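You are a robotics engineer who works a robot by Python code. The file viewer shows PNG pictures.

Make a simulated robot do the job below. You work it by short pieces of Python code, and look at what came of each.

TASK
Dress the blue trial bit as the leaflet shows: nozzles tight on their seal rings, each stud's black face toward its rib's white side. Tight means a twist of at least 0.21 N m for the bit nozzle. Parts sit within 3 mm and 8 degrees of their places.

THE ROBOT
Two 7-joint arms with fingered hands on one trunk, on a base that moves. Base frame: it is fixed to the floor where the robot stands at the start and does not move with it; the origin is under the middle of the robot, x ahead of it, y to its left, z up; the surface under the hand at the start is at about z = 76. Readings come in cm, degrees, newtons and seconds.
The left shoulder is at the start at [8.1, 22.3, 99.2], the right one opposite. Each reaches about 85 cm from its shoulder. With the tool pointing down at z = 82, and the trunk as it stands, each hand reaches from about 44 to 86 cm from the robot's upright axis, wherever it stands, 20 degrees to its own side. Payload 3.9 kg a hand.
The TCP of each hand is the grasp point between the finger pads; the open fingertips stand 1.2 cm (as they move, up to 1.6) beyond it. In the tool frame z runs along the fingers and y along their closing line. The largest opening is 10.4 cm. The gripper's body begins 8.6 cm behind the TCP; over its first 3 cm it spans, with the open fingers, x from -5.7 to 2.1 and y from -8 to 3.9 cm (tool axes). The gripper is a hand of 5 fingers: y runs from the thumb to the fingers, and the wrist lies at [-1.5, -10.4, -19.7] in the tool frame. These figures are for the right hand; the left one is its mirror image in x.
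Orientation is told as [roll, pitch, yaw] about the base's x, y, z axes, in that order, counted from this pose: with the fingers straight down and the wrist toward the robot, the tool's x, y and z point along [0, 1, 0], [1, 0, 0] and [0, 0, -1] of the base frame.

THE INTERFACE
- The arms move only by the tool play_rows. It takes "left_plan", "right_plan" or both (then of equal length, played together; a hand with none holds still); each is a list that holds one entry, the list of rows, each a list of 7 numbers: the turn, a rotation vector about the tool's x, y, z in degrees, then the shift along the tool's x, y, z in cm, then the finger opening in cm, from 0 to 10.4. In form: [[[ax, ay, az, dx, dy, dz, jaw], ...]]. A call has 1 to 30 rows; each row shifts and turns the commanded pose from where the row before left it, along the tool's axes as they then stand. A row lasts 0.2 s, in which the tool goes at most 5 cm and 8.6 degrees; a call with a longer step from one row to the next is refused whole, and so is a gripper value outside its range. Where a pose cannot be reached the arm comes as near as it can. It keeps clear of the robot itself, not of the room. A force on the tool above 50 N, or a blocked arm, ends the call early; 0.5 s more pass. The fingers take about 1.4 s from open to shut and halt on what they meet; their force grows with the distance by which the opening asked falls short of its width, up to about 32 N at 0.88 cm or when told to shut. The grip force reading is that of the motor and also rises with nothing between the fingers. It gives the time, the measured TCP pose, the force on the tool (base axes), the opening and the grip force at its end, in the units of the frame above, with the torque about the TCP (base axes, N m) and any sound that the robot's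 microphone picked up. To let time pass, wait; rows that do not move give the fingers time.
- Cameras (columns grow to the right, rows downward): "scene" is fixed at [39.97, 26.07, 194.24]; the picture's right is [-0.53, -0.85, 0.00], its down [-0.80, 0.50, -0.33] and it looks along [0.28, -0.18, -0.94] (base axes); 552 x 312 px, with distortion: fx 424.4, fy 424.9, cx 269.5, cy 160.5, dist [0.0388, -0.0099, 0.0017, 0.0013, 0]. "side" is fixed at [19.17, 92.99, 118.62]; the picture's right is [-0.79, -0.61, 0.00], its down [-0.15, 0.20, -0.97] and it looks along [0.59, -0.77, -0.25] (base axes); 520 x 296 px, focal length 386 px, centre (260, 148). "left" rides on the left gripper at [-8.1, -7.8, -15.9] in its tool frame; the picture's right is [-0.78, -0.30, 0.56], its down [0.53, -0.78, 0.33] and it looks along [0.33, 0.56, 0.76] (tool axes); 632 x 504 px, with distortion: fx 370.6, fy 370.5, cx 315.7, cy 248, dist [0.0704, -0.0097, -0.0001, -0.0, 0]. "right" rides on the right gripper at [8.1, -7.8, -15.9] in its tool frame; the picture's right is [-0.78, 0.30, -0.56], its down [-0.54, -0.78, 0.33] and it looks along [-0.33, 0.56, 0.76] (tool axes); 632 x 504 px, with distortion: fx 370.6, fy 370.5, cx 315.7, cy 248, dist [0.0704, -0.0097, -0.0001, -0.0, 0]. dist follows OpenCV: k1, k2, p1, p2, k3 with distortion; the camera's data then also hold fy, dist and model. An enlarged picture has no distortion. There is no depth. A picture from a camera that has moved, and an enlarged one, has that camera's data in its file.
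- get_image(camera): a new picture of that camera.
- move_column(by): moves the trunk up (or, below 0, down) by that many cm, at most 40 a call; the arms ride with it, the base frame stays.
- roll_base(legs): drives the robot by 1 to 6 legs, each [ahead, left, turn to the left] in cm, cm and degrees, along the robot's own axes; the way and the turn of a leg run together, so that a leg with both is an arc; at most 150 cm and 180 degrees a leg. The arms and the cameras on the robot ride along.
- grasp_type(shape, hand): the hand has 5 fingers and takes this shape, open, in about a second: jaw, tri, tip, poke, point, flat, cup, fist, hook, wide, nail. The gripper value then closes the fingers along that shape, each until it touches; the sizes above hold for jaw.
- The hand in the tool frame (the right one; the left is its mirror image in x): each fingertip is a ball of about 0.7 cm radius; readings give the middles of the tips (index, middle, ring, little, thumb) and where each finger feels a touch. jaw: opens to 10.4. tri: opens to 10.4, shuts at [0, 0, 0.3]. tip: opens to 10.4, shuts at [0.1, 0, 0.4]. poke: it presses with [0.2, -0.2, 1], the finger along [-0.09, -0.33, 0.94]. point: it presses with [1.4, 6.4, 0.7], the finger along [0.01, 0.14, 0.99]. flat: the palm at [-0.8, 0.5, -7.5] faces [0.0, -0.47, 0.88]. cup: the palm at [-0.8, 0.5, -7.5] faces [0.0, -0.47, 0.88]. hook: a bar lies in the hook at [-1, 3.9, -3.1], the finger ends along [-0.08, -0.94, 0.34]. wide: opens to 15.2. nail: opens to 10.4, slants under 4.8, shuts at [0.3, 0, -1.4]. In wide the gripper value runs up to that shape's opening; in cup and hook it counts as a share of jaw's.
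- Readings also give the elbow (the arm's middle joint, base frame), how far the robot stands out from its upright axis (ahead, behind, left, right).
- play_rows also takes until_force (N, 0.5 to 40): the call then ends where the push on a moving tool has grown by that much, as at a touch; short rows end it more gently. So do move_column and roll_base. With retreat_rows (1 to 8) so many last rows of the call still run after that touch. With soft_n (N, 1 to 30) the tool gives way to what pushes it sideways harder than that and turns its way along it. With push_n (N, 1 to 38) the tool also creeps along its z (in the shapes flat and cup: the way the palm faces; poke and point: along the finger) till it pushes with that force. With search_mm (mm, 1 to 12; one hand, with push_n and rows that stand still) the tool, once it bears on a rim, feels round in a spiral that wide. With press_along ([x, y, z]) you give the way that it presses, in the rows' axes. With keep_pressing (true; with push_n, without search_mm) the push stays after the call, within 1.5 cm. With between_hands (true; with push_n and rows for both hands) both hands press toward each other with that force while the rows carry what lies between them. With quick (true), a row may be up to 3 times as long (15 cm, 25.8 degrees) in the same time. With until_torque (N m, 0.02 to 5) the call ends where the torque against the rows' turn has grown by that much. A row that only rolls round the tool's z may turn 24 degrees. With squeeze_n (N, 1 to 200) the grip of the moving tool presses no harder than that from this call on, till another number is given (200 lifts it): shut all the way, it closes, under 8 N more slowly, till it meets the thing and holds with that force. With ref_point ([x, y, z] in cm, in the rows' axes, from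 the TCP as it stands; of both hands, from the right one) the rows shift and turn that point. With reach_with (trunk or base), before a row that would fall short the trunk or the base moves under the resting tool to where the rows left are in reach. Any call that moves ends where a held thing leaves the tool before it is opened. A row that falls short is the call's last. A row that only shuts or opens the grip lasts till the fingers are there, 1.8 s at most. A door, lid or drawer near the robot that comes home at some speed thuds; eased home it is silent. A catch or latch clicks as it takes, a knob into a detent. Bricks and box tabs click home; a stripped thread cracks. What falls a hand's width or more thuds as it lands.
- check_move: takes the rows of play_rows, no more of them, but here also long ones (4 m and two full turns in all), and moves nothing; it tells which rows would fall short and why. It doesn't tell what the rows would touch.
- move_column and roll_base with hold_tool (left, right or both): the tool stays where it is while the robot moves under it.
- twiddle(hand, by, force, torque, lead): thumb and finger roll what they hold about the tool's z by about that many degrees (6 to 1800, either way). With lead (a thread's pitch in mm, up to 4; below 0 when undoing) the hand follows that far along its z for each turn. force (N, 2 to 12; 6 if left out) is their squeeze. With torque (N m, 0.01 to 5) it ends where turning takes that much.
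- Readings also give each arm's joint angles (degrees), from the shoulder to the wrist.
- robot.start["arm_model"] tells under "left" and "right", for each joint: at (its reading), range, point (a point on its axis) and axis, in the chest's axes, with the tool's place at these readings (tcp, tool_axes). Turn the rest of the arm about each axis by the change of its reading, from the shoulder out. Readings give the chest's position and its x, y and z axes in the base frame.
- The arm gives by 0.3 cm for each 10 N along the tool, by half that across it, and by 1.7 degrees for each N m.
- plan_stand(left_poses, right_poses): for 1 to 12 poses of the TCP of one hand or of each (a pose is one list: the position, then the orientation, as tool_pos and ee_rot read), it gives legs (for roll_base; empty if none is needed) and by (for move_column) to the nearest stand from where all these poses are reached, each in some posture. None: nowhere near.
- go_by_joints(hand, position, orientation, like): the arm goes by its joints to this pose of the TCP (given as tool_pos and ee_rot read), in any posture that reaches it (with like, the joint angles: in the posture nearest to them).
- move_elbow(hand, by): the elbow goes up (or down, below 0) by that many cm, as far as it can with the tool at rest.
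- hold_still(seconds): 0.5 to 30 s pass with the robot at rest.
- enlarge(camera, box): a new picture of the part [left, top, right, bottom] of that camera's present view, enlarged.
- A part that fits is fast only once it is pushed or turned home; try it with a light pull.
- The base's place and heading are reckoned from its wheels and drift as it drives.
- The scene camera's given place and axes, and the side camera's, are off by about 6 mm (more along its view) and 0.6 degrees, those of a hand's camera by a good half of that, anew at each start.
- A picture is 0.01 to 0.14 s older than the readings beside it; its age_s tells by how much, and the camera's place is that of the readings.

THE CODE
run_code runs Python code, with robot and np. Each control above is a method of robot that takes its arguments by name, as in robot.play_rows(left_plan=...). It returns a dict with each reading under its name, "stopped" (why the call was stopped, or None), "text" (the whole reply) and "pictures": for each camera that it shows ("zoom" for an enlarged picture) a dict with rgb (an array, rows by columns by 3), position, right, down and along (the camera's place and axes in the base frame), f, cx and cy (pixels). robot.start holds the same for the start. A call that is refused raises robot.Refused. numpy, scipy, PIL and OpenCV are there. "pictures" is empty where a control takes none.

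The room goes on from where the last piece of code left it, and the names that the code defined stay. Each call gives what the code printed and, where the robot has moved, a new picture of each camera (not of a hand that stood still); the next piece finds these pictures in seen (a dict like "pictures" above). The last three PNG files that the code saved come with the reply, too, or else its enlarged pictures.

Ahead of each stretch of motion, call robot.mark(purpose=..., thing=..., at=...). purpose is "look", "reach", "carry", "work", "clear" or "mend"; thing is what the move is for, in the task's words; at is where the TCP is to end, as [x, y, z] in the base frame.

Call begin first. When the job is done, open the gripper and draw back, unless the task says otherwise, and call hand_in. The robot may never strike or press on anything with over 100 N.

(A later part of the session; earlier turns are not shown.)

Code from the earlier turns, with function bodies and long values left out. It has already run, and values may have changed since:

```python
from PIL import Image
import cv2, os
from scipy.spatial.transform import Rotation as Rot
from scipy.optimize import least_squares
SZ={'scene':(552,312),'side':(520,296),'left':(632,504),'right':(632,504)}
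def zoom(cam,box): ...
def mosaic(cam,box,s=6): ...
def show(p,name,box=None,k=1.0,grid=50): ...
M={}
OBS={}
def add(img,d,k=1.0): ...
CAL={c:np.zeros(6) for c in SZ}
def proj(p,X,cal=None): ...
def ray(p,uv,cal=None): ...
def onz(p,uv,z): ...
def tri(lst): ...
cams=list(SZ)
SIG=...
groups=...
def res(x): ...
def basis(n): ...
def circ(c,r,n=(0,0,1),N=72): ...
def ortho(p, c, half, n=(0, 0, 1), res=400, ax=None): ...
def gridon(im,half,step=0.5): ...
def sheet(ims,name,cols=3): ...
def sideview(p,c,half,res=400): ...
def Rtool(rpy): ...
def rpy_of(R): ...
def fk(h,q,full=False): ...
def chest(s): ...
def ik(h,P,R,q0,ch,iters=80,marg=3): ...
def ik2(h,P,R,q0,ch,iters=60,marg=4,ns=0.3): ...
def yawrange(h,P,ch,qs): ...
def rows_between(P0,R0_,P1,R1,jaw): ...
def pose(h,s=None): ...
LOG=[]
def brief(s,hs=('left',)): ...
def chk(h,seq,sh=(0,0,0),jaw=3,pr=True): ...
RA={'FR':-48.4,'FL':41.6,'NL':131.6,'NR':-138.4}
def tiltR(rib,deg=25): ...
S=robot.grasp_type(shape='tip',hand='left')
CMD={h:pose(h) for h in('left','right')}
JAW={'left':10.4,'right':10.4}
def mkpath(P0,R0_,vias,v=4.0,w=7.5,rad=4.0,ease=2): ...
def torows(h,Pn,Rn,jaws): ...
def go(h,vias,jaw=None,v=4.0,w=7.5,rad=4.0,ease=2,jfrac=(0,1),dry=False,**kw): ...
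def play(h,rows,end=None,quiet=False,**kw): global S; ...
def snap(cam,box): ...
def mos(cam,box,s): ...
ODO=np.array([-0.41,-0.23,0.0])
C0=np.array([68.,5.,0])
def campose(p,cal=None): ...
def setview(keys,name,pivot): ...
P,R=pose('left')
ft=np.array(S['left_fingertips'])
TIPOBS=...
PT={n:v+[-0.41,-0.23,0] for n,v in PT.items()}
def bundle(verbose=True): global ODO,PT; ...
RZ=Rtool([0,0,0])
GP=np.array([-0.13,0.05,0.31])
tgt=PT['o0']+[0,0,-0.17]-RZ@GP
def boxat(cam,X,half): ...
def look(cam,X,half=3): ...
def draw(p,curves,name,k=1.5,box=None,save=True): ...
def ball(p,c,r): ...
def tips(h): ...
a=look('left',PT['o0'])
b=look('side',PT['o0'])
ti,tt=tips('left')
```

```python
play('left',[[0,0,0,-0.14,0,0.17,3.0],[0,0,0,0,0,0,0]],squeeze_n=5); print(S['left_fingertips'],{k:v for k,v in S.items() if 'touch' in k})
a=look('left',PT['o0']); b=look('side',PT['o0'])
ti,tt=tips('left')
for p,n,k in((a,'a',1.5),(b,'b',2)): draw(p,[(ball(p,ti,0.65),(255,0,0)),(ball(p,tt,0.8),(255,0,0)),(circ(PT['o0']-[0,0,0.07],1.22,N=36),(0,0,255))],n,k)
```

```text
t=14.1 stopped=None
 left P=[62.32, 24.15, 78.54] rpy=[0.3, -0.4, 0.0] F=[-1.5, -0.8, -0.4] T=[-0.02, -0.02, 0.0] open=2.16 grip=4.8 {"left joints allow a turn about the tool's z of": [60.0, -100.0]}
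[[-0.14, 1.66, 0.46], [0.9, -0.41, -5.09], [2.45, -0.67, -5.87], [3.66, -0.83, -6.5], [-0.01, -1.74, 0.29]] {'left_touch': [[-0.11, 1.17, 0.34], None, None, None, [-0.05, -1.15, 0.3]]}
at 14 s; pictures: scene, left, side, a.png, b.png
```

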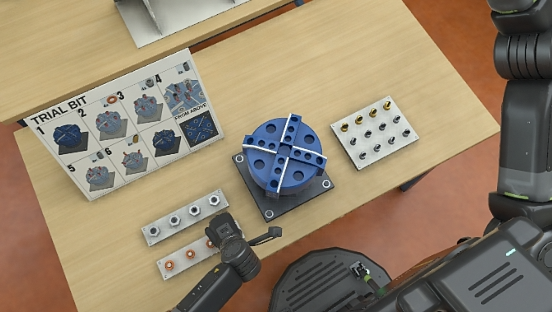

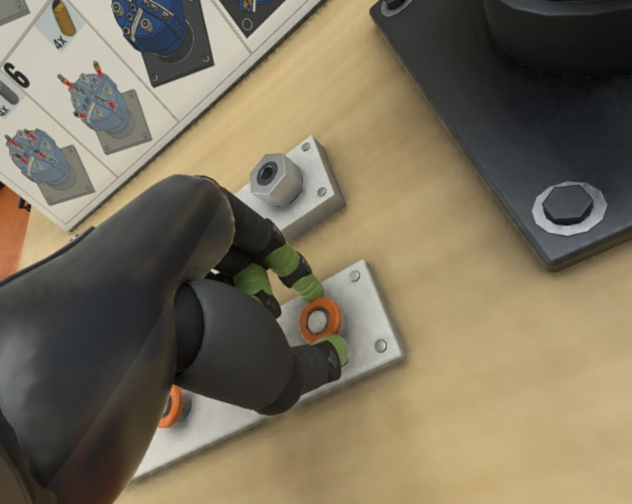

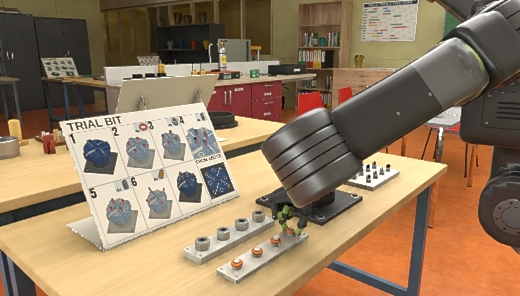

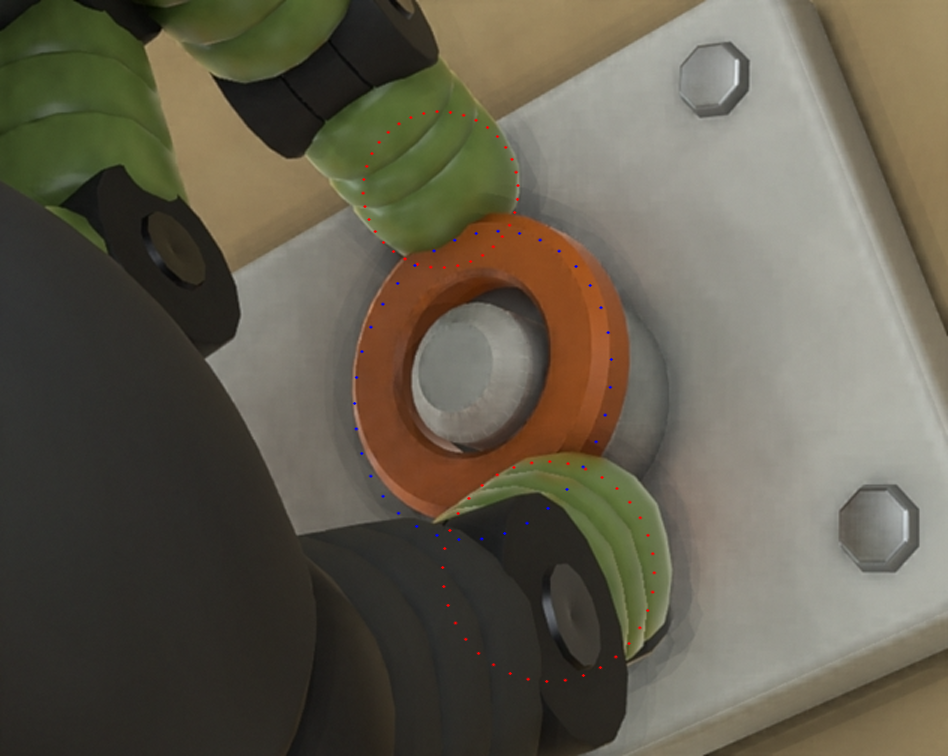

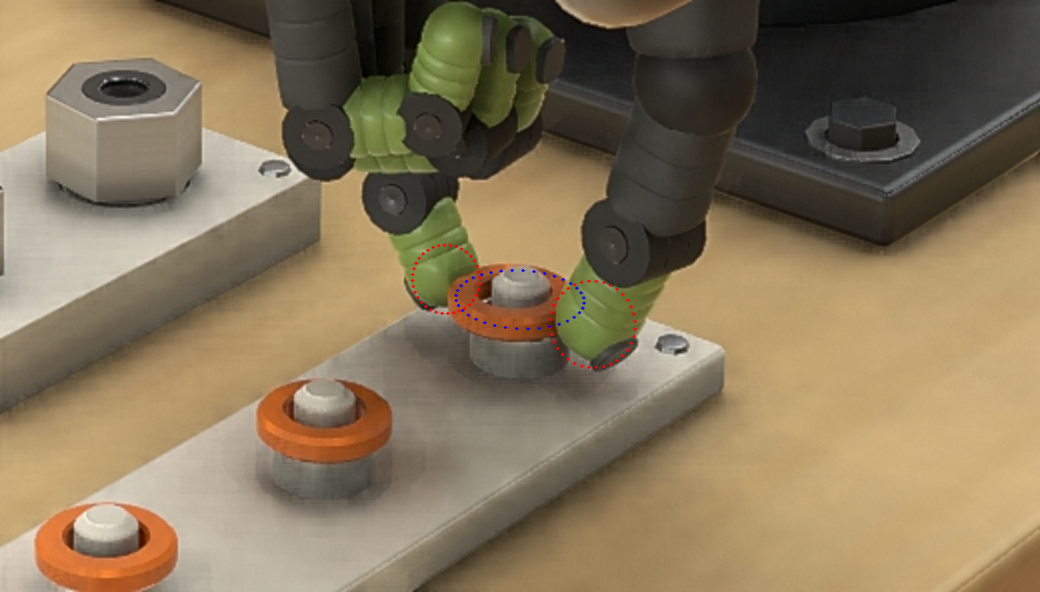

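```python
GP=np.array([-0.08,0.0,0.33])
tgt=PT['hF']+[0,0,1.5]-RZ@GP
robot.mark(purpose='carry',thing='first seal ring to the far nozzle hole',at=[float(x) for x in tgt-[0,0,0.7]])
P,R=pose('left')
Pn1,Rn1=mkpath(P,R,[(P+[-0.08,0,1.2],R)],v=0.5,ease=0)
Pn2,Rn2=mkpath(Pn1[-1],Rn1[-1],[(P+[0.5,-0.5,8],R),([66,18,100],0),(tgt+[0,0,4.5],0),(tgt,0)],v=3.6,rad=4,ease=2)
Pn=np.r_[Pn1,Pn2]; Rn=np.r_[Rn1,Rn2]; print(len(Pn)); print(Pn)
rows,end=torows('left',Pn,Rn,[0]*len(Pn))
play('left',rows,end); print(S['left_fingertips'],S.get('left_touch'))
```

```text
18
[[62.293 24.15  78.94 ]
 [62.267 24.15  79.34 ]
 [62.24  24.15  79.74 ]
 [62.335 24.068 80.85 ]
 [62.524 23.905 83.07 ]
 [62.922 23.393 86.353]
 [63.522 22.4   89.494]
 [64.232 21.141 92.517]
 [64.945 19.874 95.536]
 [65.855 18.347 98.353]
 [67.489 15.908 99.861]
 [69.416 13.176 99.979]
 [71.352 10.44  99.968]
 [73.288  7.705 99.956]
 [75.224  4.971 99.925]
 [76.963  2.515 98.729]
 [77.129  2.28  96.55 ]
 [77.129  2.28  95.433]]
t=18.8 stopped=None
 left P=[77.16, 2.58, 95.38] rpy=[0.2, 0.3, 0.1] F=[-0.5, 0.6, -0.1] T=[0.05, -0.01, 0.01] open=2.18 grip=4.9 {"left joints allow a turn about the tool's z of": [140.0, -100.0]}
  err [ 0.031  0.3   -0.053] [0.2   0.3   0.099]
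[[-0.1, 1.81, 0.28], [0.82, -0.27, -5.79], [2.5, -0.54, -6.35], [3.67, -0.6, -6.84], [-0.01, -1.74, 0.29]] [[-0.09, 1.28, 0.34], None, None, None, [0.05, -1.09, 0.38]]
at 19 s; pictures: scene, left, side
```

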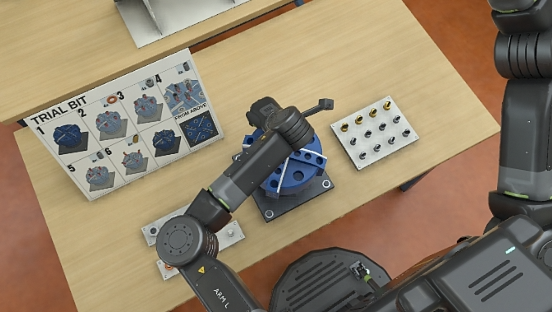

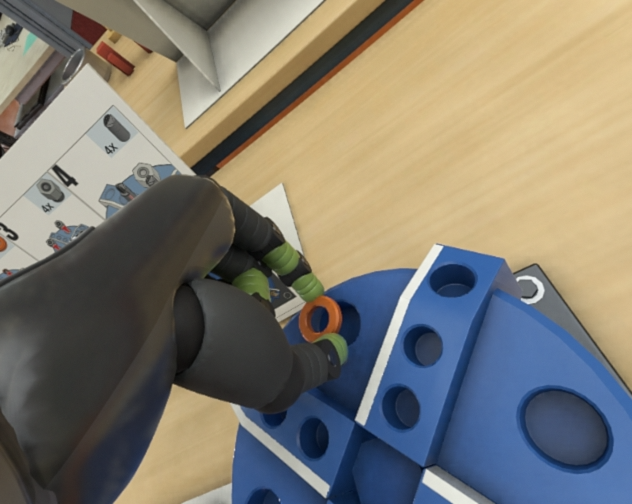

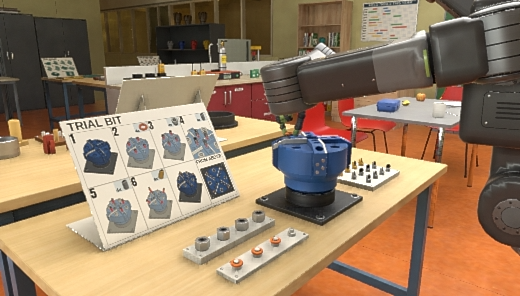

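```python
M['l4']=mos('left',[235,235,625,500],3)
a=look('left',pose('left')[0]-[0,0,0.8],2.6); b=look('side',pose('left')[0]-[0,0,0.8])
cur=[(circ(PT[n],1.39),(255,0,0)) for n in('hF','hR','hL')]+[(circ(PT[n],0.92,N=48),(255,0,0)) for n in('FR1','FR2','FL1','FL2','NR1')]
draw(M['l4'],cur,'c',1)
P,R=pose('left'); rc=P+R@np.array([-0.08,0.03,0.33])
for p,n,k in((a,'a',1.6),(b,'b',2)): draw(p,[(circ(PT['hF'],1.39),(255,0,0)),(circ(rc+[0,0,0.15],1.22,N=36),(0,255,255)),(circ(rc-[0,0,0.15],1.22,N=36),(0,255,255))],n,k)
```

```text
at 19 s; pictures: c.png, a.png, b.png
```

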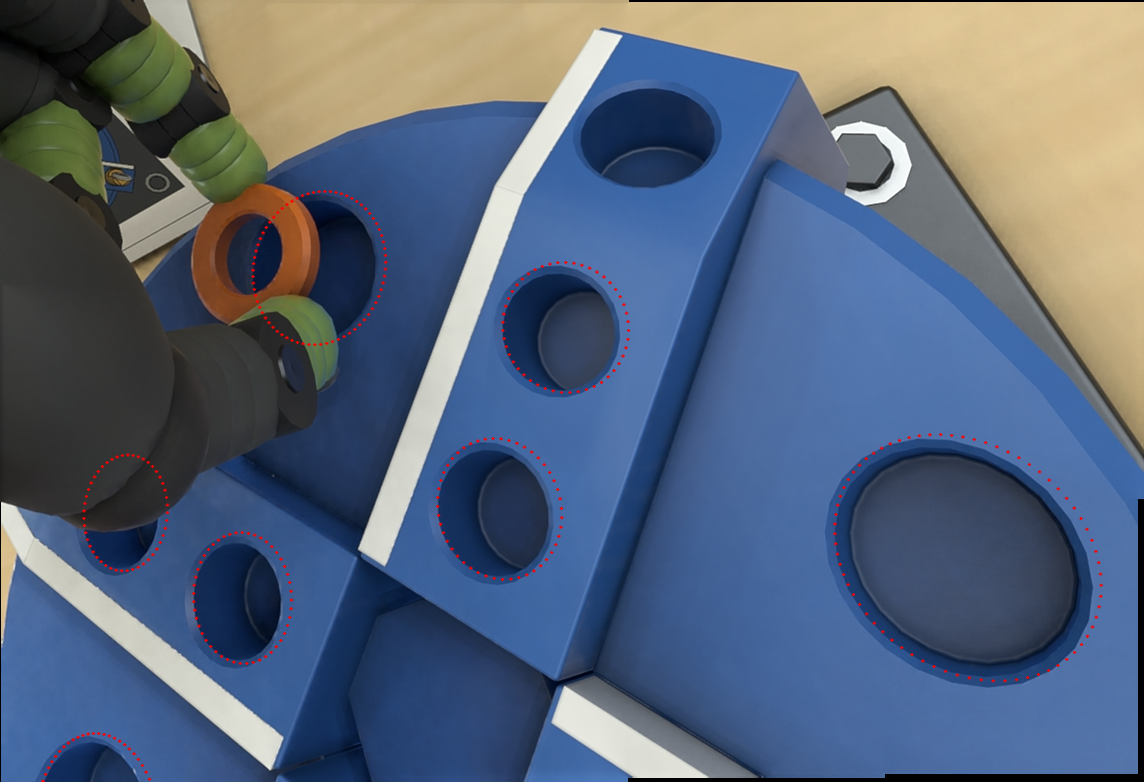

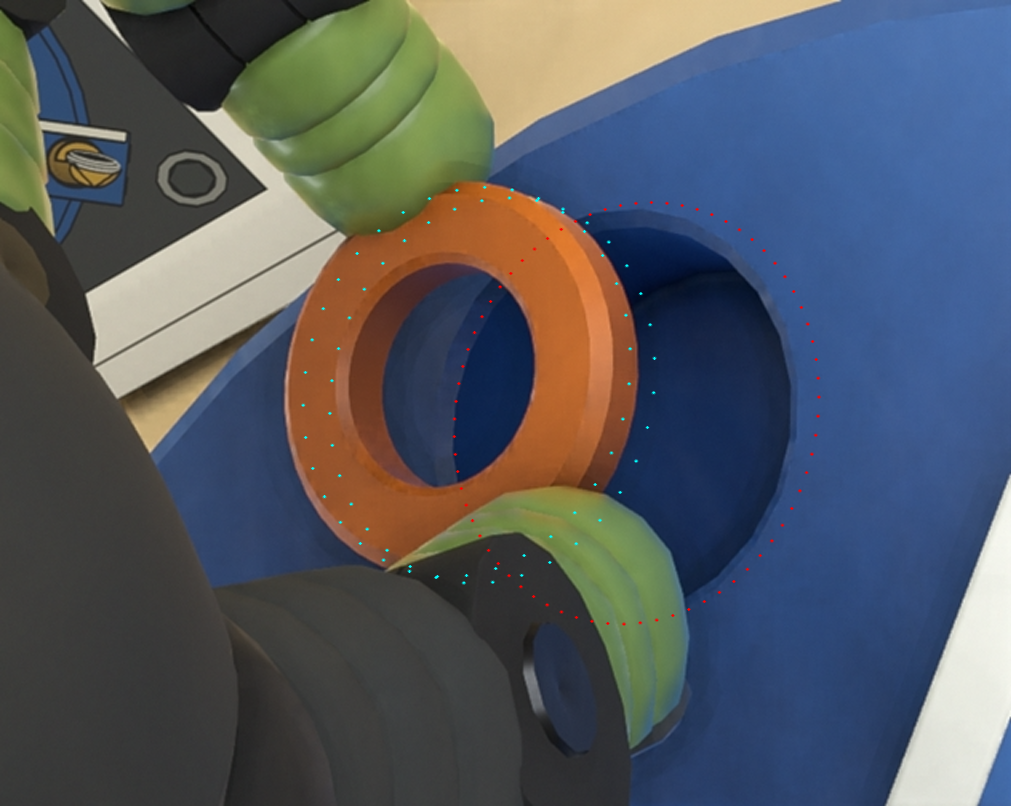

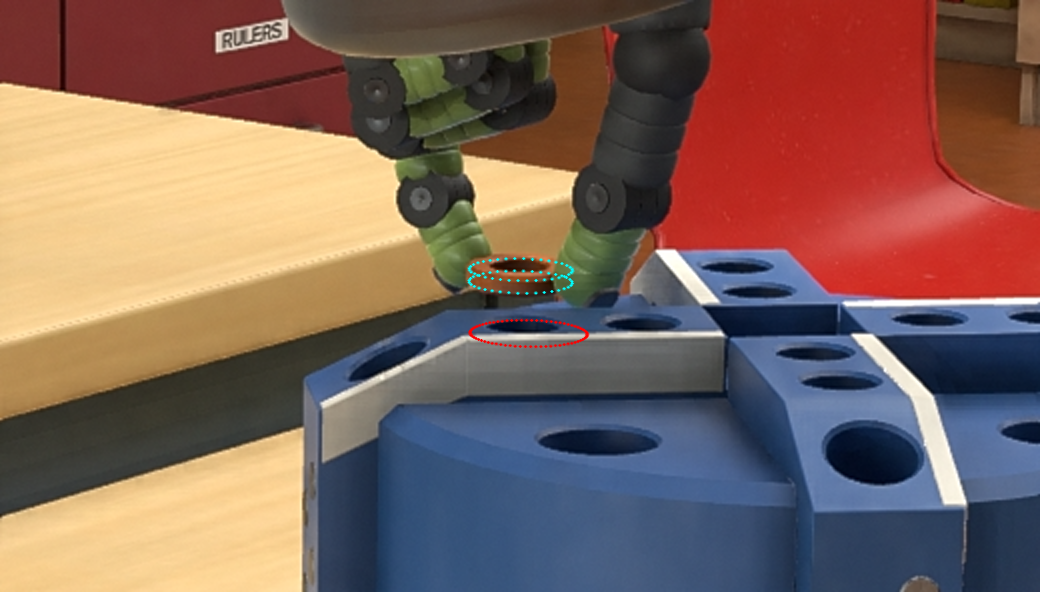

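```python
from scipy.optimize import minimize
def prep(p,sig):
    key=('_g',sig)
    if key not in p:
        im=np.sqrt(p['rgb'].astype(np.float32)+8)*10
        im=cv2.GaussianBlur(im,(0,0),sig)
        p[key]=(cv2.Sobel(im,cv2.CV_32F,1,0,ksize=3)/8,cv2.Sobel(im,cv2.CV_32F,0,1,ksize=3)/8)
    return p[key]
def samp(im,uv):
    m=(uv-0.5).astype(np.float32).reshape(-1,1,2)
    return cv2.remap(im,m[...,0],m[...,1],cv2.INTER_LINEAR,borderMode=cv2.BORDER_CONSTANT)[:,0]
def circT(c,r,n=(0,0,1),N=72,ax=None):
    a,b,n=basis(n)
    if ax is not None: a=np.array(ax,float); b=np.cross(n,a)
    t=np.linspace(0,2*np.pi,N,endpoint=False); rad=np.outer(np.cos(t),a)+np.outer(np.sin(t),b)
    return np.array(c)+r*rad, np.cross(n,rad), rad
def escore(p,X,T,sig,wt=None,cap=None):
    uv=proj(p,X); d=proj(p,X+T*0.01)-uv; d/=np.linalg.norm(d,axis=1)[:,None]+1e-9
    gx,gy=prep(p,sig); g=np.linalg.norm(-samp(gx,uv)*d[:,1:2]+samp(gy,uv)*d[:,0:1],axis=1)*sig
    s=np.sqrt(g+0.05)
    return (s*(1 if wt is None else wt)).sum()
def bluemask(p):
    if '_bm' not in p:
        im=p['rgb'].astype(int); m=((im[...,2]>im[...,0]*1.25+6)&(im[...,2]>im[...,1])).astype(np.uint8)
        m=cv2.morphologyEx(m,cv2.MORPH_CLOSE,np.ones((5,5),np.uint8))
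        p['_bm']=cv2.erode(m,np.ones((15,15),np.uint8)).astype(np.float32)
    return p['_bm']
# symmetric bit model
BIT=dict(c=np.mean([PT[n] for n in('hF','hR','hN','hL')],0)[:2],zd=93.603,zr=np.mean([PT[a+b][2] for a in RA for b in '12']))
BIT['ang']=np.mean([np.degrees(np.arctan2(*(PT[r+'2'][:2]-BIT['c'])[::-1]))-(RA[r]-41.6) for r in RA])
for k in('1','2','3'): print(k,[round(np.linalg.norm(PT[r+k][:2]-BIT['c']),3) for r in RA],[round(PT[r+k][2],2) for r in RA])
print([round(np.linalg.norm(PT[n][:2]-BIT['c']),3) for n in('hF','hR','hN','hL')],BIT)
BIT.update(r1=3.055,r2=5.76,rn=7.21,r3=9.08,z3=94.25,tilt=25.,no=1.39,ni=1.29,nd=0.1,so=0.925,si=0.825,sd=0.1,go=1.075,gi=0.975)
ROFF={'FL':0,'NL':90,'NR':180,'FR':-90}; HOFF={'hF':-45,'hL':45,'hN':135,'hR':-135}
def hole(n,B=None):
    B=B or BIT
    if n[0]=='h':
        a=np.radians(B['ang']+HOFF[n]); return np.r_[B['c']+B['rn']*np.array([np.cos(a),np.sin(a)]),B['zd']],np.array([0,0,1.]),B['no'],B['ni'],B['nd']
    a=np.radians(B['ang']+ROFF[n[:2]]); u=np.array([np.cos(a),np.sin(a)])
    if n[2]=='3':
        t=np.radians(B['tilt']); return np.r_[B['c']+B['r3']*u,B['z3']],np.r_[np.sin(t)*u,np.cos(t)],B['go'],B['gi'],B['sd']
    return np.r_[B['c']+B['r'+n[2]]*u,B['zr']],np.array([0,0,1.]),B['so'],B['si'],B['sd']
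ALLH=list(HOFF)+[r+k for r in ROFF for k in '123']
def bitedges(hs,cam,B=None,N=48):
    Xs=[];Ts=[];Ws=[]
    for n in hs:
        c,ax,ro,ri,d=hole(n,B); v=cam-c; v/=np.linalg.norm(v)
        X,T,rad=circT(c,ro,ax,N); Xs.append(X);Ts.append(T);Ws.append(np.ones(N)*(v@ax>0.15))
        X,T,rad=circT(c-ax*d,ri,ax,N); Xs.append(X);Ts.append(T);Ws.append((((ax-rad)@v)>0.12)*1.0*(v@ax>0.15))
    return np.concatenate(Xs),np.concatenate(Ts),np.concatenate(Ws)
def fitview(ps,hs=ALLH,pivot=None,sigs=(5,2.5,1.3),verbose=True):
    # pose correction of a hand view from the bit's holes
    ps=ps if isinstance(ps,list) else [ps]
    for p in ps: p['pivot']=np.array(p['S'][p['cam']+'_tool_pos'],float) if pivot is None else pivot; p['dv']=np.zeros(6)
    X,T,W=bitedges(hs,campose(ps[0])[1]); x=np.zeros(6); sc=np.r_[[np.radians(0.15)]*3,[0.1]*3]
    for sig in sigs:
        Wk=[W*samp(bluemask(p),proj(p,X)) for p in ps]
        def f(x):
            s=0
            for p,w in zip(ps,Wk): p['dv']=x*sc; s+=escore(p,X[w>0.5],T[w>0.5],sig)
            return -s+1.0*(x[:3]**2).sum()+0.1*(x[3:]**2).sum()
        x=minimize(f,x,method='BFGS',options=dict(eps=0.03,maxiter=60)).x; f(x)
    if verbose: print('view corr rot',np.degrees(x[:3]*sc[:3]),'shift',x[3:]*sc[3:],'n',[int((w>0.5).sum()) for w in Wk])
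    return x*sc
dv=fitview(M['l4'])
# refine the bit's own sizes on the sharp views
keys=['r1','r2','rn','r3','z3','tilt','no','ni','nd','so','si','sd','go','gi','zr']; ksc=np.array([.03,.03,.03,.03,.03,1,.03,.03,.03,.03,.03,.03,.03,.03,.03])
vs=[M[k] for k in('l4','r_bit','l_bit','sc_bit','sd_bit')]
for sig in(2.5,1.2):
    Wk=[]
    for p in vs:
        hs=ALLH if p['cam']!='side' else ['hL','hN','NL3','NL2','NL1','FL3']
        X,T,W=bitedges(hs,campose(p)[1]); Wk.append((hs,W*samp(bluemask(p),proj(p,X))>0.5))
    base=dict(BIT); d0=M['l4']['dv'].copy()
    def mk(x):
        B=dict(base)
        for k,v,s_ in zip(keys,x,ksc): B[k]=base[k]+v*s_
        B['c']=base['c']+x[-3:-1]*0.03; B['ang']=base['ang']+x[-1]*0.2
        M['l4']['dv']=d0+x[-9:-3]*np.r_[[np.radians(0.05)]*3,[0.03]*3]
        return B
    def f(x):
        B=mk(x); s=0
        for p,(hs,w) in zip(vs,Wk):
            X,T,W=bitedges(hs,campose(p)[1],B); s+=escore(p,X[w],T[w],sig)
        return -s+0.1*(x**2).sum()
    x=minimize(f,np.zeros(len(keys)+9),method='BFGS',options=dict(eps=0.03,maxiter=25)).x; BIT=mk(x)
    print({k:np.round(v,3) for k,v in BIT.items()},np.degrees(M['l4']['dv'][:3]),M['l4']['dv'][3:])
for k,n in(('l4','a'),('r_bit','b')):
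    X,T,W=bitedges(ALLH,campose(M[k])[1]); draw(M[k],[(X[W>0],(255,0,0))],n,1,box=[0,0,1200,1150])
```

```text
1 [np.float64(3.105), np.float64(3.315), np.float64(3.091), np.float64(3.305)] [np.float64(95.0), np.float64(95.0), np.float64(95.0), np.float64(95.0)]
2 [np.float64(5.812), np.float64(6.022), np.float64(5.802), np.float64(6.001)] [np.float64(95.0), np.float64(95.0), np.float64(95.0), np.float64(95.0)]
3 [np.float64(9.12), np.float64(9.094), np.float64(9.061), np.float64(9.054)] [np.float64(94.22), np.float64(94.31), np.float64(94.28), np.float64(94.15)]
[np.float64(7.21), np.float64(7.211), np.float64(7.204), np.float64(7.204)] {'c': array([69.933,  2.628]), 'zd': 93.603, 'zr': np.float64(94.99740811432943), 'ang': np.float64(41.62239185147078)}
view corr rot [-0.265 -0.142  0.157] shift [-0.022 -0.084 -0.113] n [603]
{'c': array([69.931,  2.638]), 'zd': np.float64(93.603), 'zr': np.float64(94.991), 'ang': np.float64(41.567), 'r1': np.float64(3.209), 'r2': np.float64(5.901), 'rn': np.float64(7.216), 'r3': np.float64(9.074), 'z3': np.float64(94.202), 'tilt': np.float64(25.55), 'no': np.float64(1.355), 'ni': np.float64(1.308), 'nd': np.float64(0.11), 'so': np.float64(0.836), 'si': np.float64(0.844), 'sd': np.float64(0.011), 'go': np.float64(0.974), 'gi': np.float64(0.976)} [-0.01   0.132  0.141] [ 0.019 -0.11  -0.132]
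{'c': array([69.958,  2.631]), 'zd': np.float64(93.603), 'zr': np.float64(95.017), 'ang': np.float64(41.625), 'r1': np.float64(3.207), 'r2': np.float64(5.909), 'rn': np.float64(7.221), 'r3': np.float64(9.078), 'z3': np.float64(94.163), 'tilt': np.float64(26.007), 'no': np.float64(1.387), 'ni': np.float64(1.291), 'nd': np.float64(0.117), 'so': np.float64(0.832), 'si': np.float64(0.829), 'sd': np.float64(0.008), 'go': np.float64(0.97), 'gi': np.float64(0.977)} [0.017 0.189 0.187] [ 0.022 -0.112 -0.106]
at 19 s; pictures: a.png, b.png
```

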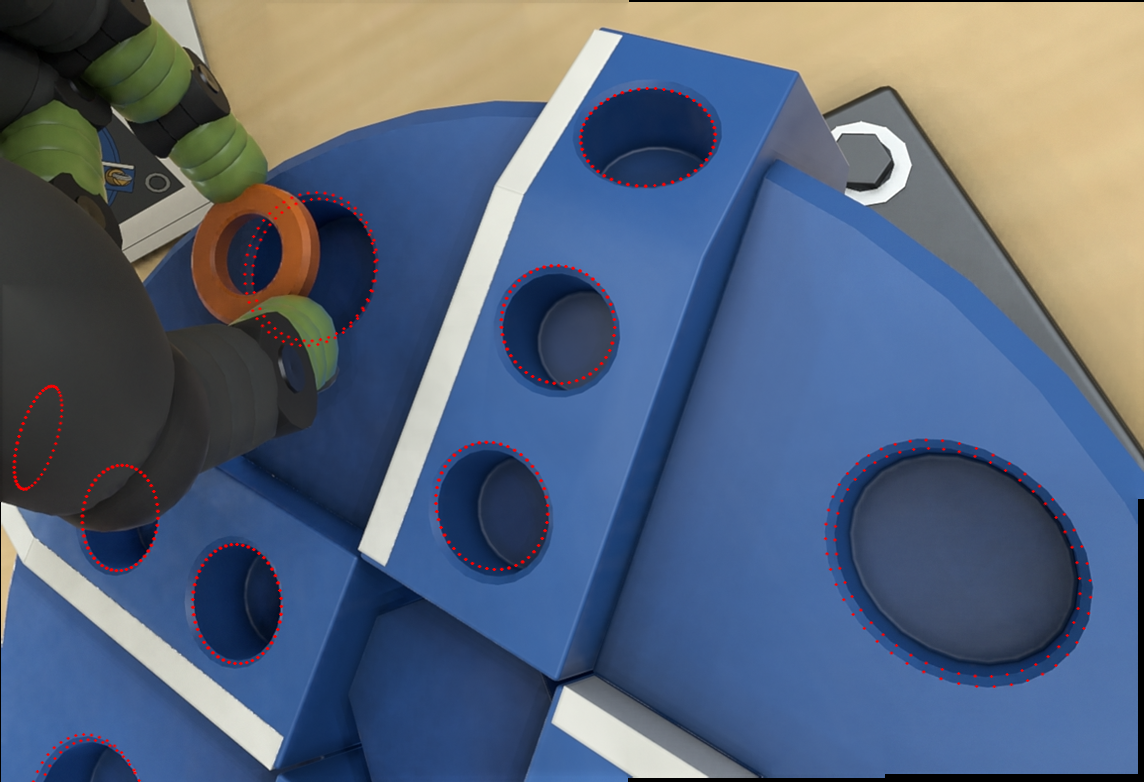

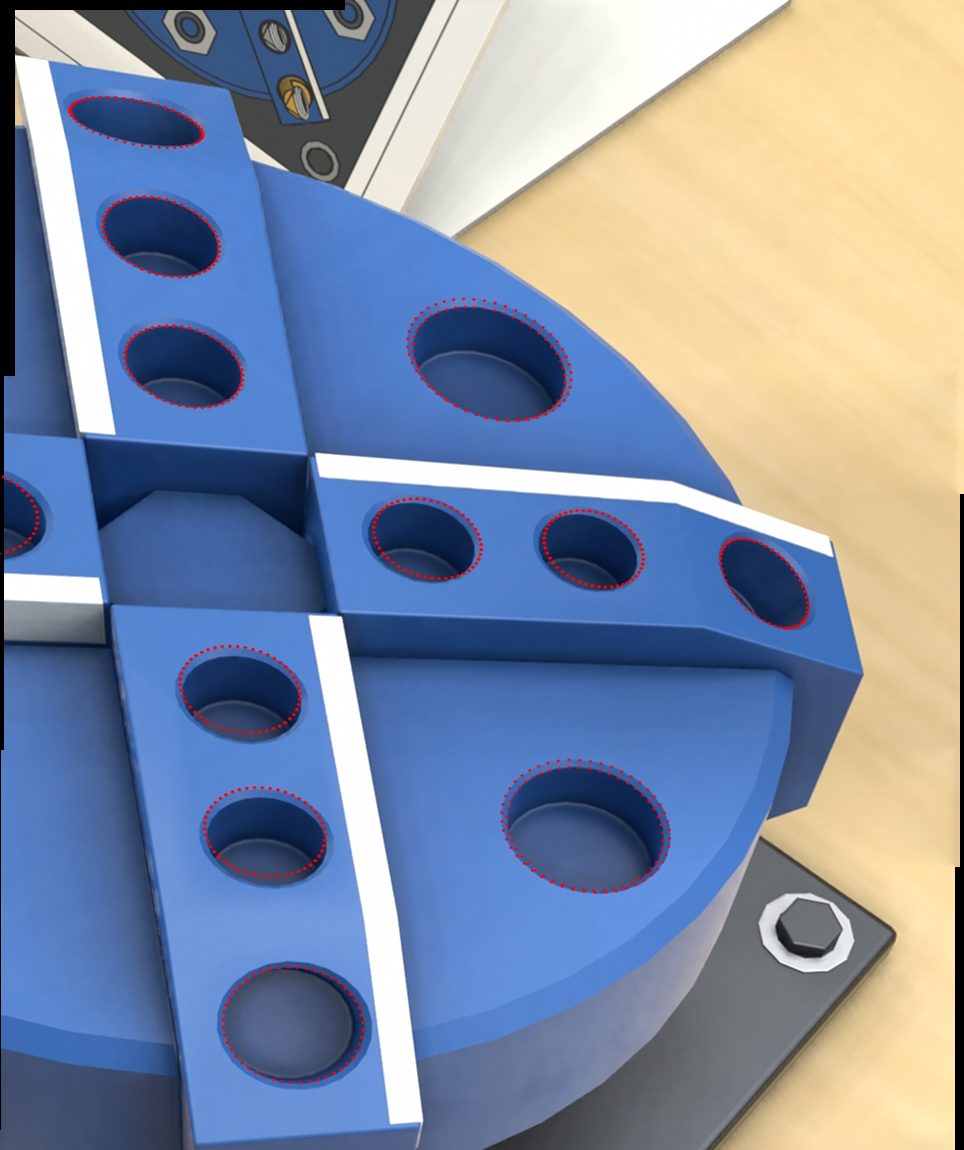

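```python
def hole(n,B=None):
    B=B or BIT
    if n[0]=='h':
        a=np.radians(B['ang']+HOFF[n]); return np.r_[B['c']+B['rn']*np.array([np.cos(a),np.sin(a)]),B['zd']],np.array([0,0,1.]),B['no'],B['ni'],B['nd']
    a=np.radians(B['ang']+ROFF[n[:2]]); u=np.array([np.cos(a),np.sin(a)])
    if n[2]=='3':
        t=np.radians(B['tilt']); return np.r_[B['c']+B['r3']*u,B['z3']],np.r_[np.sin(t)*u,np.cos(t)],B['go'],B['gi'],B['sd']
    return np.r_[B['c']+(B['r'+n[2]]+(B['stag'] if n[:2] in('FL','NR') else 0))*u,B['zr']],np.array([0,0,1.]),B['so'],B['si'],B['sd']
BIT.update(c=np.array([69.933,2.628]),ang=41.62,zr=94.997,zd=93.603,r1=3.1,r2=5.805,stag=0.205,rn=7.208,r3=9.08,z3=94.25,tilt=25.,no=1.39,ni=1.29,nd=0.12,so=0.93,si=0.83,sd=0.12,go=1.08,gi=0.98)
dv=fitview(M['l4'])
keys=['r1','r2','stag','rn','r3','z3','tilt','no','ni','nd','so','si','sd','go','gi','zr']; ksc=np.array([.02]*6+[1]+[.02]*9)
for sig in(1.5,1.0):
    Wk=[]
    for p in vs:
        hs=ALLH if p['cam']!='side' else ['hL','hN','NL3','NL2','NL1','FL3']
        X,T,W=bitedges(hs,campose(p)[1]); Wk.append((hs,W*samp(bluemask(p),proj(p,X))>0.5))
    base=dict(BIT); d0=M['l4']['dv'].copy()
    def f(x):
        B=mk(x); s=0
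        for p,(hs,w) in zip(vs,Wk):
            X,T,W=bitedges(hs,campose(p)[1],B); s+=escore(p,X[w],T[w],sig)
        return -s+0.5*(x**2).sum()
    x=minimize(f,np.zeros(len(keys)+9),method='BFGS',options=dict(eps=0.03,maxiter=25)).x; BIT=mk(x)
    print({k:np.round(v,3).tolist() for k,v in BIT.items()},np.degrees(M['l4']['dv'][:3]),M['l4']['dv'][3:])
a['pivot']=M['l4']['pivot']; a['dv']=M['l4']['dv']
RING=dict(ro=1.22,ri=0.68,t=0.45,ch=0.08)
def ringedges(c,n,cam,G=None,N=60):
    G=G or RING; v=cam-c; v/=np.linalg.norm(v); n=n/np.linalg.norm(n); Xs=[];Ts=[];Ws=[]
    h=G['t']/2; ch=G['ch']
    for r,z,cond in[(G['ro']-ch,h,lambda q:np.ones(N)*0.5),(G['ro'],h-ch,lambda q:((q+n)@v>0.05)*1.0),(G['ro'],-h+ch,lambda q:(q@v>0.05)*1.0),
                    (G['ri']+ch,h,lambda q:np.ones(N)*0.5),(G['ri'],h-ch,lambda q:((n-q)@v>0.05)*1.0),(G['ri'],-h+ch,lambda q:(-q@v>0.15)*1.0)]:
        X,T,rad=circT(c+n*z,r,n,N); Xs.append(X);Ts.append(T);Ws.append(cond(rad))
    return np.concatenate(Xs),np.concatenate(Ts),np.concatenate(Ws)
def orangemask(p,d=9):
    im=p['rgb'].astype(int); m=((im[...,0]>im[...,1]*1.45)&(im[...,1]>im[...,2]*0.9)&(im[...,0]>50)).astype(np.uint8)
    g=((im[...,1]>im[...,0]*1.05)&(im[...,1]>im[...,2]*1.25)).astype(np.uint8)
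    return (cv2.dilate(m,np.ones((d,d),np.uint8))*(1-cv2.dilate(g,np.ones((7,7),np.uint8)))).astype(np.float32),m
def fitring(a,b,c0,fitG=False,sigs=(8,4,2,1.2)):
    global RING
    x=np.zeros(9 if fitG else 5); G0=dict(RING)
    def un(x):
        G=dict(G0)
        if fitG:
            for k,v in zip(('ro','ri','t','ch'),x[5:]): G[k]=G0[k]+0.02*v
        return c0+x[:3]*0.1,np.array([x[3]*0.05,x[4]*0.05,1]),G
    for sig in sigs:
        c,n,G=un(x); Wk=[]
        for p in (a,b):
            if p is None: Wk.append(None); continue
            X,T,W=ringedges(c,n,campose(p)[1],G); Wk.append(W*samp(orangemask(p,int(2*sig+5))[0],proj(p,X)))
        def f(x):
            c,n,G=un(x); s=0
            X,T,W=ringedges(c,n,campose(a)[1],G); s+=escore(a,X,T,sig,Wk[0])
            if b is not None:
                X,T,W=ringedges(c,n,campose(b)[1],G); s+=0.5*escore(b,X,T,max(0.8,sig/4),Wk[1])
            return -s+0.1*(x[:5]**2).sum()+(0.2 if sig<3 else 5)*(x[5:]**2).sum()
        x=minimize(f,x,method='BFGS',options=dict(eps=0.02,maxiter=60)).x
    c,n,G=un(x)
    if fitG: RING=G
    return c,n/np.linalg.norm(n)
c,n=fitring(a,b,rc+[0.03,0.1,0],True); print(c,n,RING,'hole',hole('hF')[0])
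X,T,W=ringedges(c,n,campose(a)[1]); X2,_,W2=bitedges(['hF'],campose(a)[1]); draw(a,[(X[W>0],(0,255,255)),(X2[W2>0],(255,0,0))],'a',1.6)
X,T,W=ringedges(c,n,campose(b)[1],N=24); draw(b,[(X[W>0],(0,255,255))],'b',5,box=[200,100,320,170])
X,T,W=bitedges(ALLH,campose(M['l4'])[1]); _=draw(M['l4'],[(X[W>0],(255,0,0))],'c',1)
```

```text
view corr rot [0.055 0.109 0.009] shift [ 0.012 -0.112 -0.146] n [594]
{'c': [69.957, 2.631], 'zd': 93.603, 'zr': 95.006, 'ang': 41.651, 'r1': 3.106, 'r2': 5.811, 'rn': 7.222, 'r3': 9.122, 'z3': 94.251, 'tilt': 24.3, 'no': 1.385, 'ni': 1.299, 'nd': 0.131, 'so': 0.906, 'si': 0.825, 'sd': 0.125, 'go': 1.057, 'gi': 0.97, 'stag': 0.202} [0.012 0.031 0.03 ] [ 0.038 -0.119 -0.112]
{'c': [69.958, 2.629], 'zd': 93.603, 'zr': 94.999, 'ang': 41.641, 'r1': 3.105, 'r2': 5.812, 'rn': 7.22, 'r3': 9.123, 'z3': 94.249, 'tilt': 24.399, 'no': 1.389, 'ni': 1.295, 'nd': 0.127, 'so': 0.916, 'si': 0.825, 'sd': 0.122, 'go': 1.068, 'gi': 0.972, 'stag': 0.206} [0.009 0.032 0.027] [ 0.04  -0.123 -0.107]
[77.208  2.365 95.189] [ 0.033 -0.053  0.998] {'ro': np.float64(1.206979677312694), 'ri': np.float64(0.6733526699584512), 't': np.float64(0.4686494429722652), 'ch': np.float64(0.048682927517568315)} hole [77.166  2.206 93.603]
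at 19 s; pictures: a.png, b.png, c.png
```

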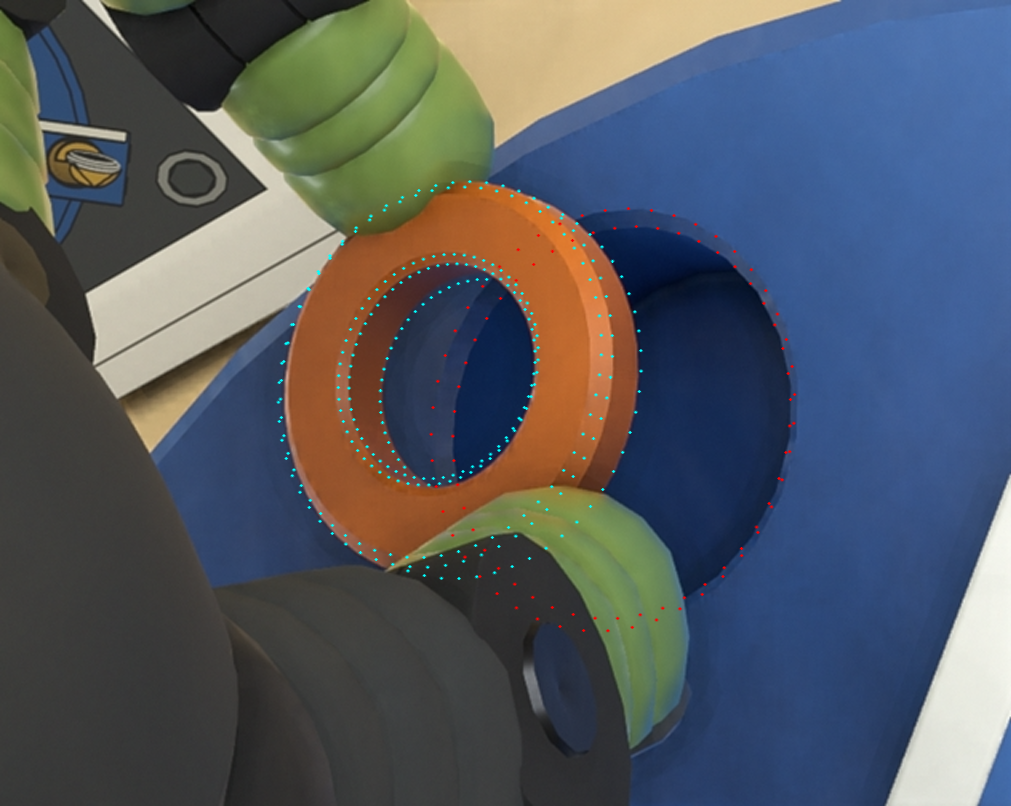

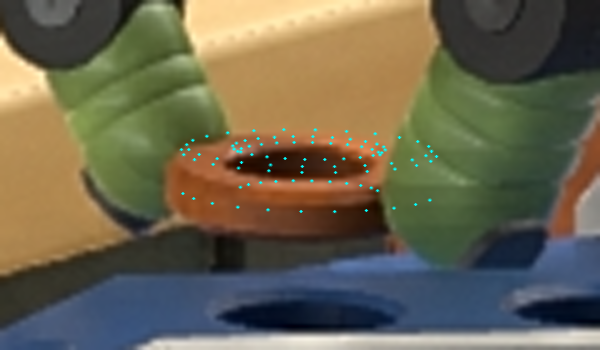

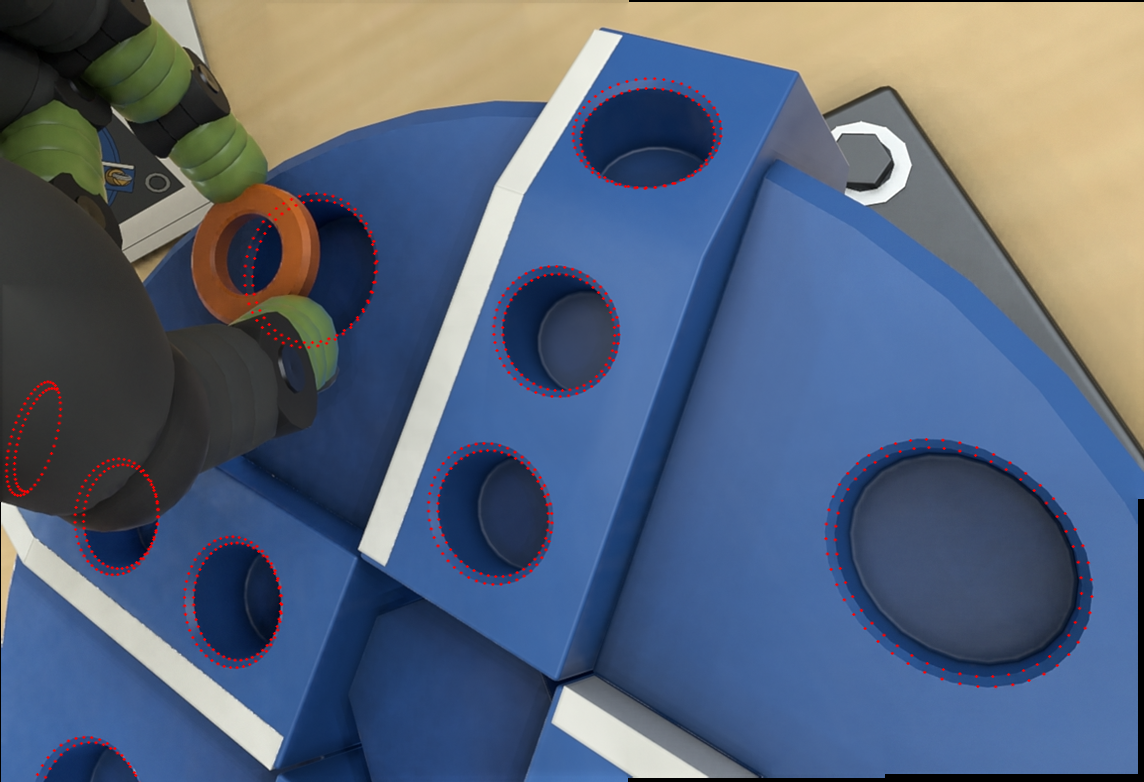

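```python
RING=dict(ro=1.22,ri=0.68,t=0.48,ch=0.09)
items=[('l3z','o0'),('l_rk','o0'),('l_rk','o1'),('l_rk','o2'),('sd_rk','o0'),('sd_rk','o1'),('sd_rk','o2'),('sd_rk','o3'),('l_rk2','o1'),('l_rk2','o2')]
x=np.zeros(7); G0=dict(RING)
for sig in(1.5,0.9):
    def un(x): return {k:G0[k]+0.02*v for k,v in zip(('ro','ri','t','ch'),x[:4])}
    def f(x):
        G=un(x); s=0
        for im,o in items:
            X,T,W=ringedges(PT[o]-[0,0,G['t']/2]+x[4:]*0.02,np.array([0,0,1.]),campose(M[im])[1],G); W[-60:]=0
            s+=escore(M[im],X,T,sig,W)*(3 if im=='l3z' else 1)
        return -s+0.2*(x**2).sum()
    x=minimize(f,x,method='BFGS',options=dict(eps=0.02,maxiter=60)).x; print(un(x),x[4:]*0.02)
RING=un(x)
def fitring(a,b,c0):
    best=None; v=c0-campose(a)[1]; v/=np.linalg.norm(v)
    for dd in(-0.25,0,0.25):
        x=np.r_[v*dd*10,0,0]
        un=lambda x:(c0+x[:3]*0.1,np.array([x[3]*0.05,x[4]*0.05,1]))
        for sig in(6,3,1.3):
            c,n=un(x); Wk=[]
            for p in (a,b):
                if p is None: Wk.append(None); continue
                X,T,W=ringedges(c,n,campose(p)[1]); Wk.append(W*samp(orangemask(p,int(2*sig+5))[0],proj(p,X)))
            def f(x):
                c,n=un(x)
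                X,T,W=ringedges(c,n,campose(a)[1]); s=escore(a,X,T,sig,Wk[0])
                if b is not None:
                    X,T,W=ringedges(c,n,campose(b)[1]); s+=escore(b,X,T,0.8,Wk[1])
                return -s+0.1*(x**2).sum()
            r=minimize(f,x,method='BFGS',options=dict(eps=0.02,maxiter=60)); x=r.x
        c,n=un(x); print('  ',c,n,round(r.fun,1))
        if best is None or r.fun<best[0]: best=(r.fun,c,n/np.linalg.norm(n))
    return best[1:]
c,n=fitring(a,b,np.array([77.3,2.45,95.03])); print(c,n,'hole',hole('hF')[0])
def showring(a,b,c,n,hn):
    X,T,W=ringedges(c,n,campose(a)[1]); X2,_,W2=bitedges([hn],campose(a)[1]); ims=[draw(a,[(X[W>0],(0,255,255)),(X2[W2>0],(255,0,0))],'a',1.2,save=False)]
    if b is not None:
        X,T,W=ringedges(c,n,campose(b)[1],N=24); u=proj(b,c); ims.append(draw(b,[(X[W>0],(0,255,255))],'b',5,box=[u[0]-55,u[1]-50,u[0]+55,u[1]+60],save=False))
    Image.fromarray(np.hstack([np.pad(i,((0,max(j.shape[0] for j in ims)-i.shape[0]),(0,0),(0,0))) for i in ims])).save('a.png')
showring(a,b,c,n,'hF')
```

```text
{'ro': np.float64(1.2222890387107308), 'ri': np.float64(0.7104536785101492), 't': np.float64(0.32823108699206766), 'ch': np.float64(0.0022097529455191167)} [ 0.     0.008 -0.034]
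{'ro': np.float64(1.222213292155872), 'ri': np.float64(0.7076425057616527), 't': np.float64(0.3174995069170254), 'ch': np.float64(-0.0010336971214448543)} [-0.011  0.011 -0.031]
   [77.22   2.39  95.148] [ 0.042 -0.014  1.   ] -1014.4
   [77.235  2.402 95.119] [0.003 0.02  1.   ] -1107.5
   [77.318  2.494 94.939] [ 0.013 -0.03   1.   ] -960.2
[77.235  2.402 95.119] [0.003 0.02  1.   ] hole [77.166  2.206 93.603]
at 19 s; pictures: a.png
```

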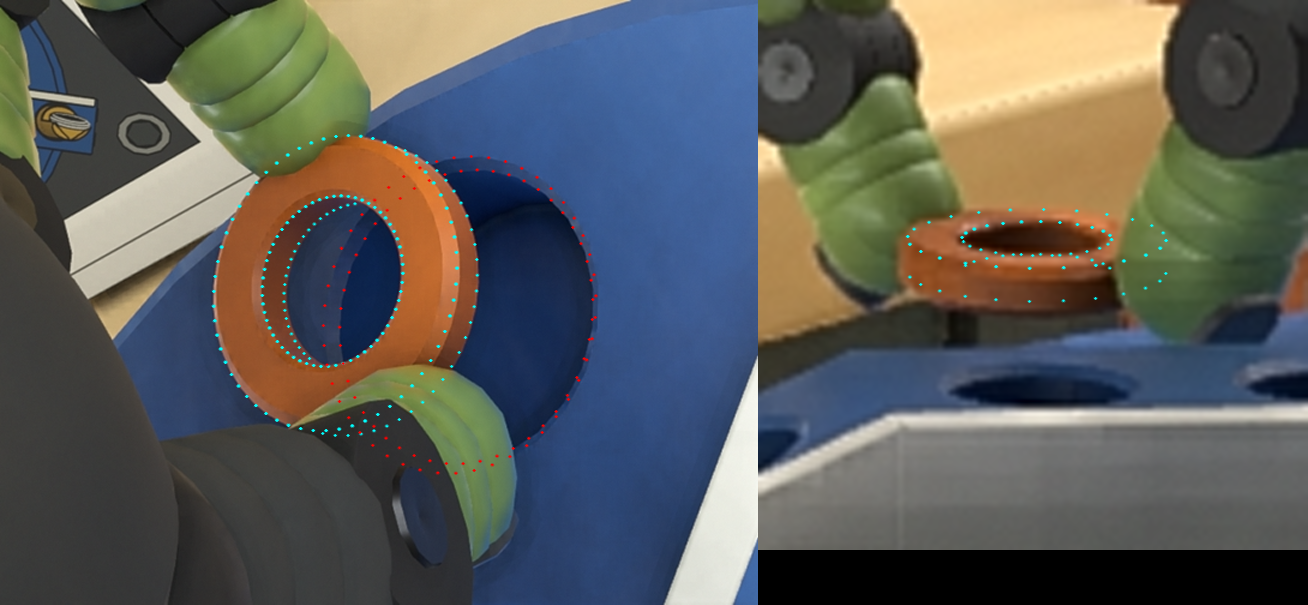

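```python
RING=dict(ro=1.222,ri=0.705,t=0.48,ch=0.08)
def nudge(h,d,n=2,jaw=None,rot=None,**kw):
    P,R=pose(h); j=JAW[h] if jaw is None else jaw
    Pn=[P+np.array(d)*(i+1)/n for i in range(n)]
    Rn=[(R if rot is None else Rot.from_rotvec(np.radians(rot)*(i+1)/n).as_matrix()@R) for i in range(n)]
    rows,end=torows(h,Pn,Rn,[j]*n); return play(h,rows,end,**kw)
P0,R0t=pose('left'); 
nudge('left',[-0.10,-0.22,-0.47],2)
def ringcheck(hn,guess,side=True):
    v=snap('left',[235,200,617,504]); dv=fitview(v,sigs=(2.5,1.2,0.8))
    P,R=pose('left')
    a=look('left',P-[0,0,0.8],2.6); a['pivot']=v['pivot']; a['dv']=v['dv']
    b=look('side',P-[0,0,0.8]) if side else None
    c,n=fitring(a,b,P+dv[3:]+R@guess); hc=hole(hn)[0]
    print('ring',c,n,'ring-hole',c-hc,'in tool',R.T@(c-P-dv[3:]))
    showring(a,b,c,n,hn); return c,n,a,b
c,n,a,b=ringcheck('hF',np.array([-0.03,0.07,0.2]))
```

```text
t=19.6 stopped=None
 left P=[77.26, 2.15, 94.87] rpy=[0.2, 0.3, 0.1] F=[-0.6, 0.0, 0.0] T=[-0.02, -0.03, 0.04] open=2.18 grip=5.6 {"left joints allow a turn about the tool's z of": [140.0, -100.0]}
  err [ 0.2  -0.21 -0.04] [0. 0. 0.]
view corr rot [-0.118 -0.07   0.062] shift [ 0.133  0.05  -0.039] n [535]
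   [77.131  2.017 94.852] [0.009 0.059 1.   ] -848.1
   [77.237  2.127 94.634] [0.006 0.026 1.   ] -1004.0
   [77.41   2.316 94.272] [-0.005 -0.022  1.   ] -859.7
ring [77.237  2.127 94.634] [0.006 0.026 1.   ] ring-hole [ 0.072 -0.079  1.031] in tool [-0.074 -0.154  0.198]
at 20 s; pictures: scene, left, side, a.png
```

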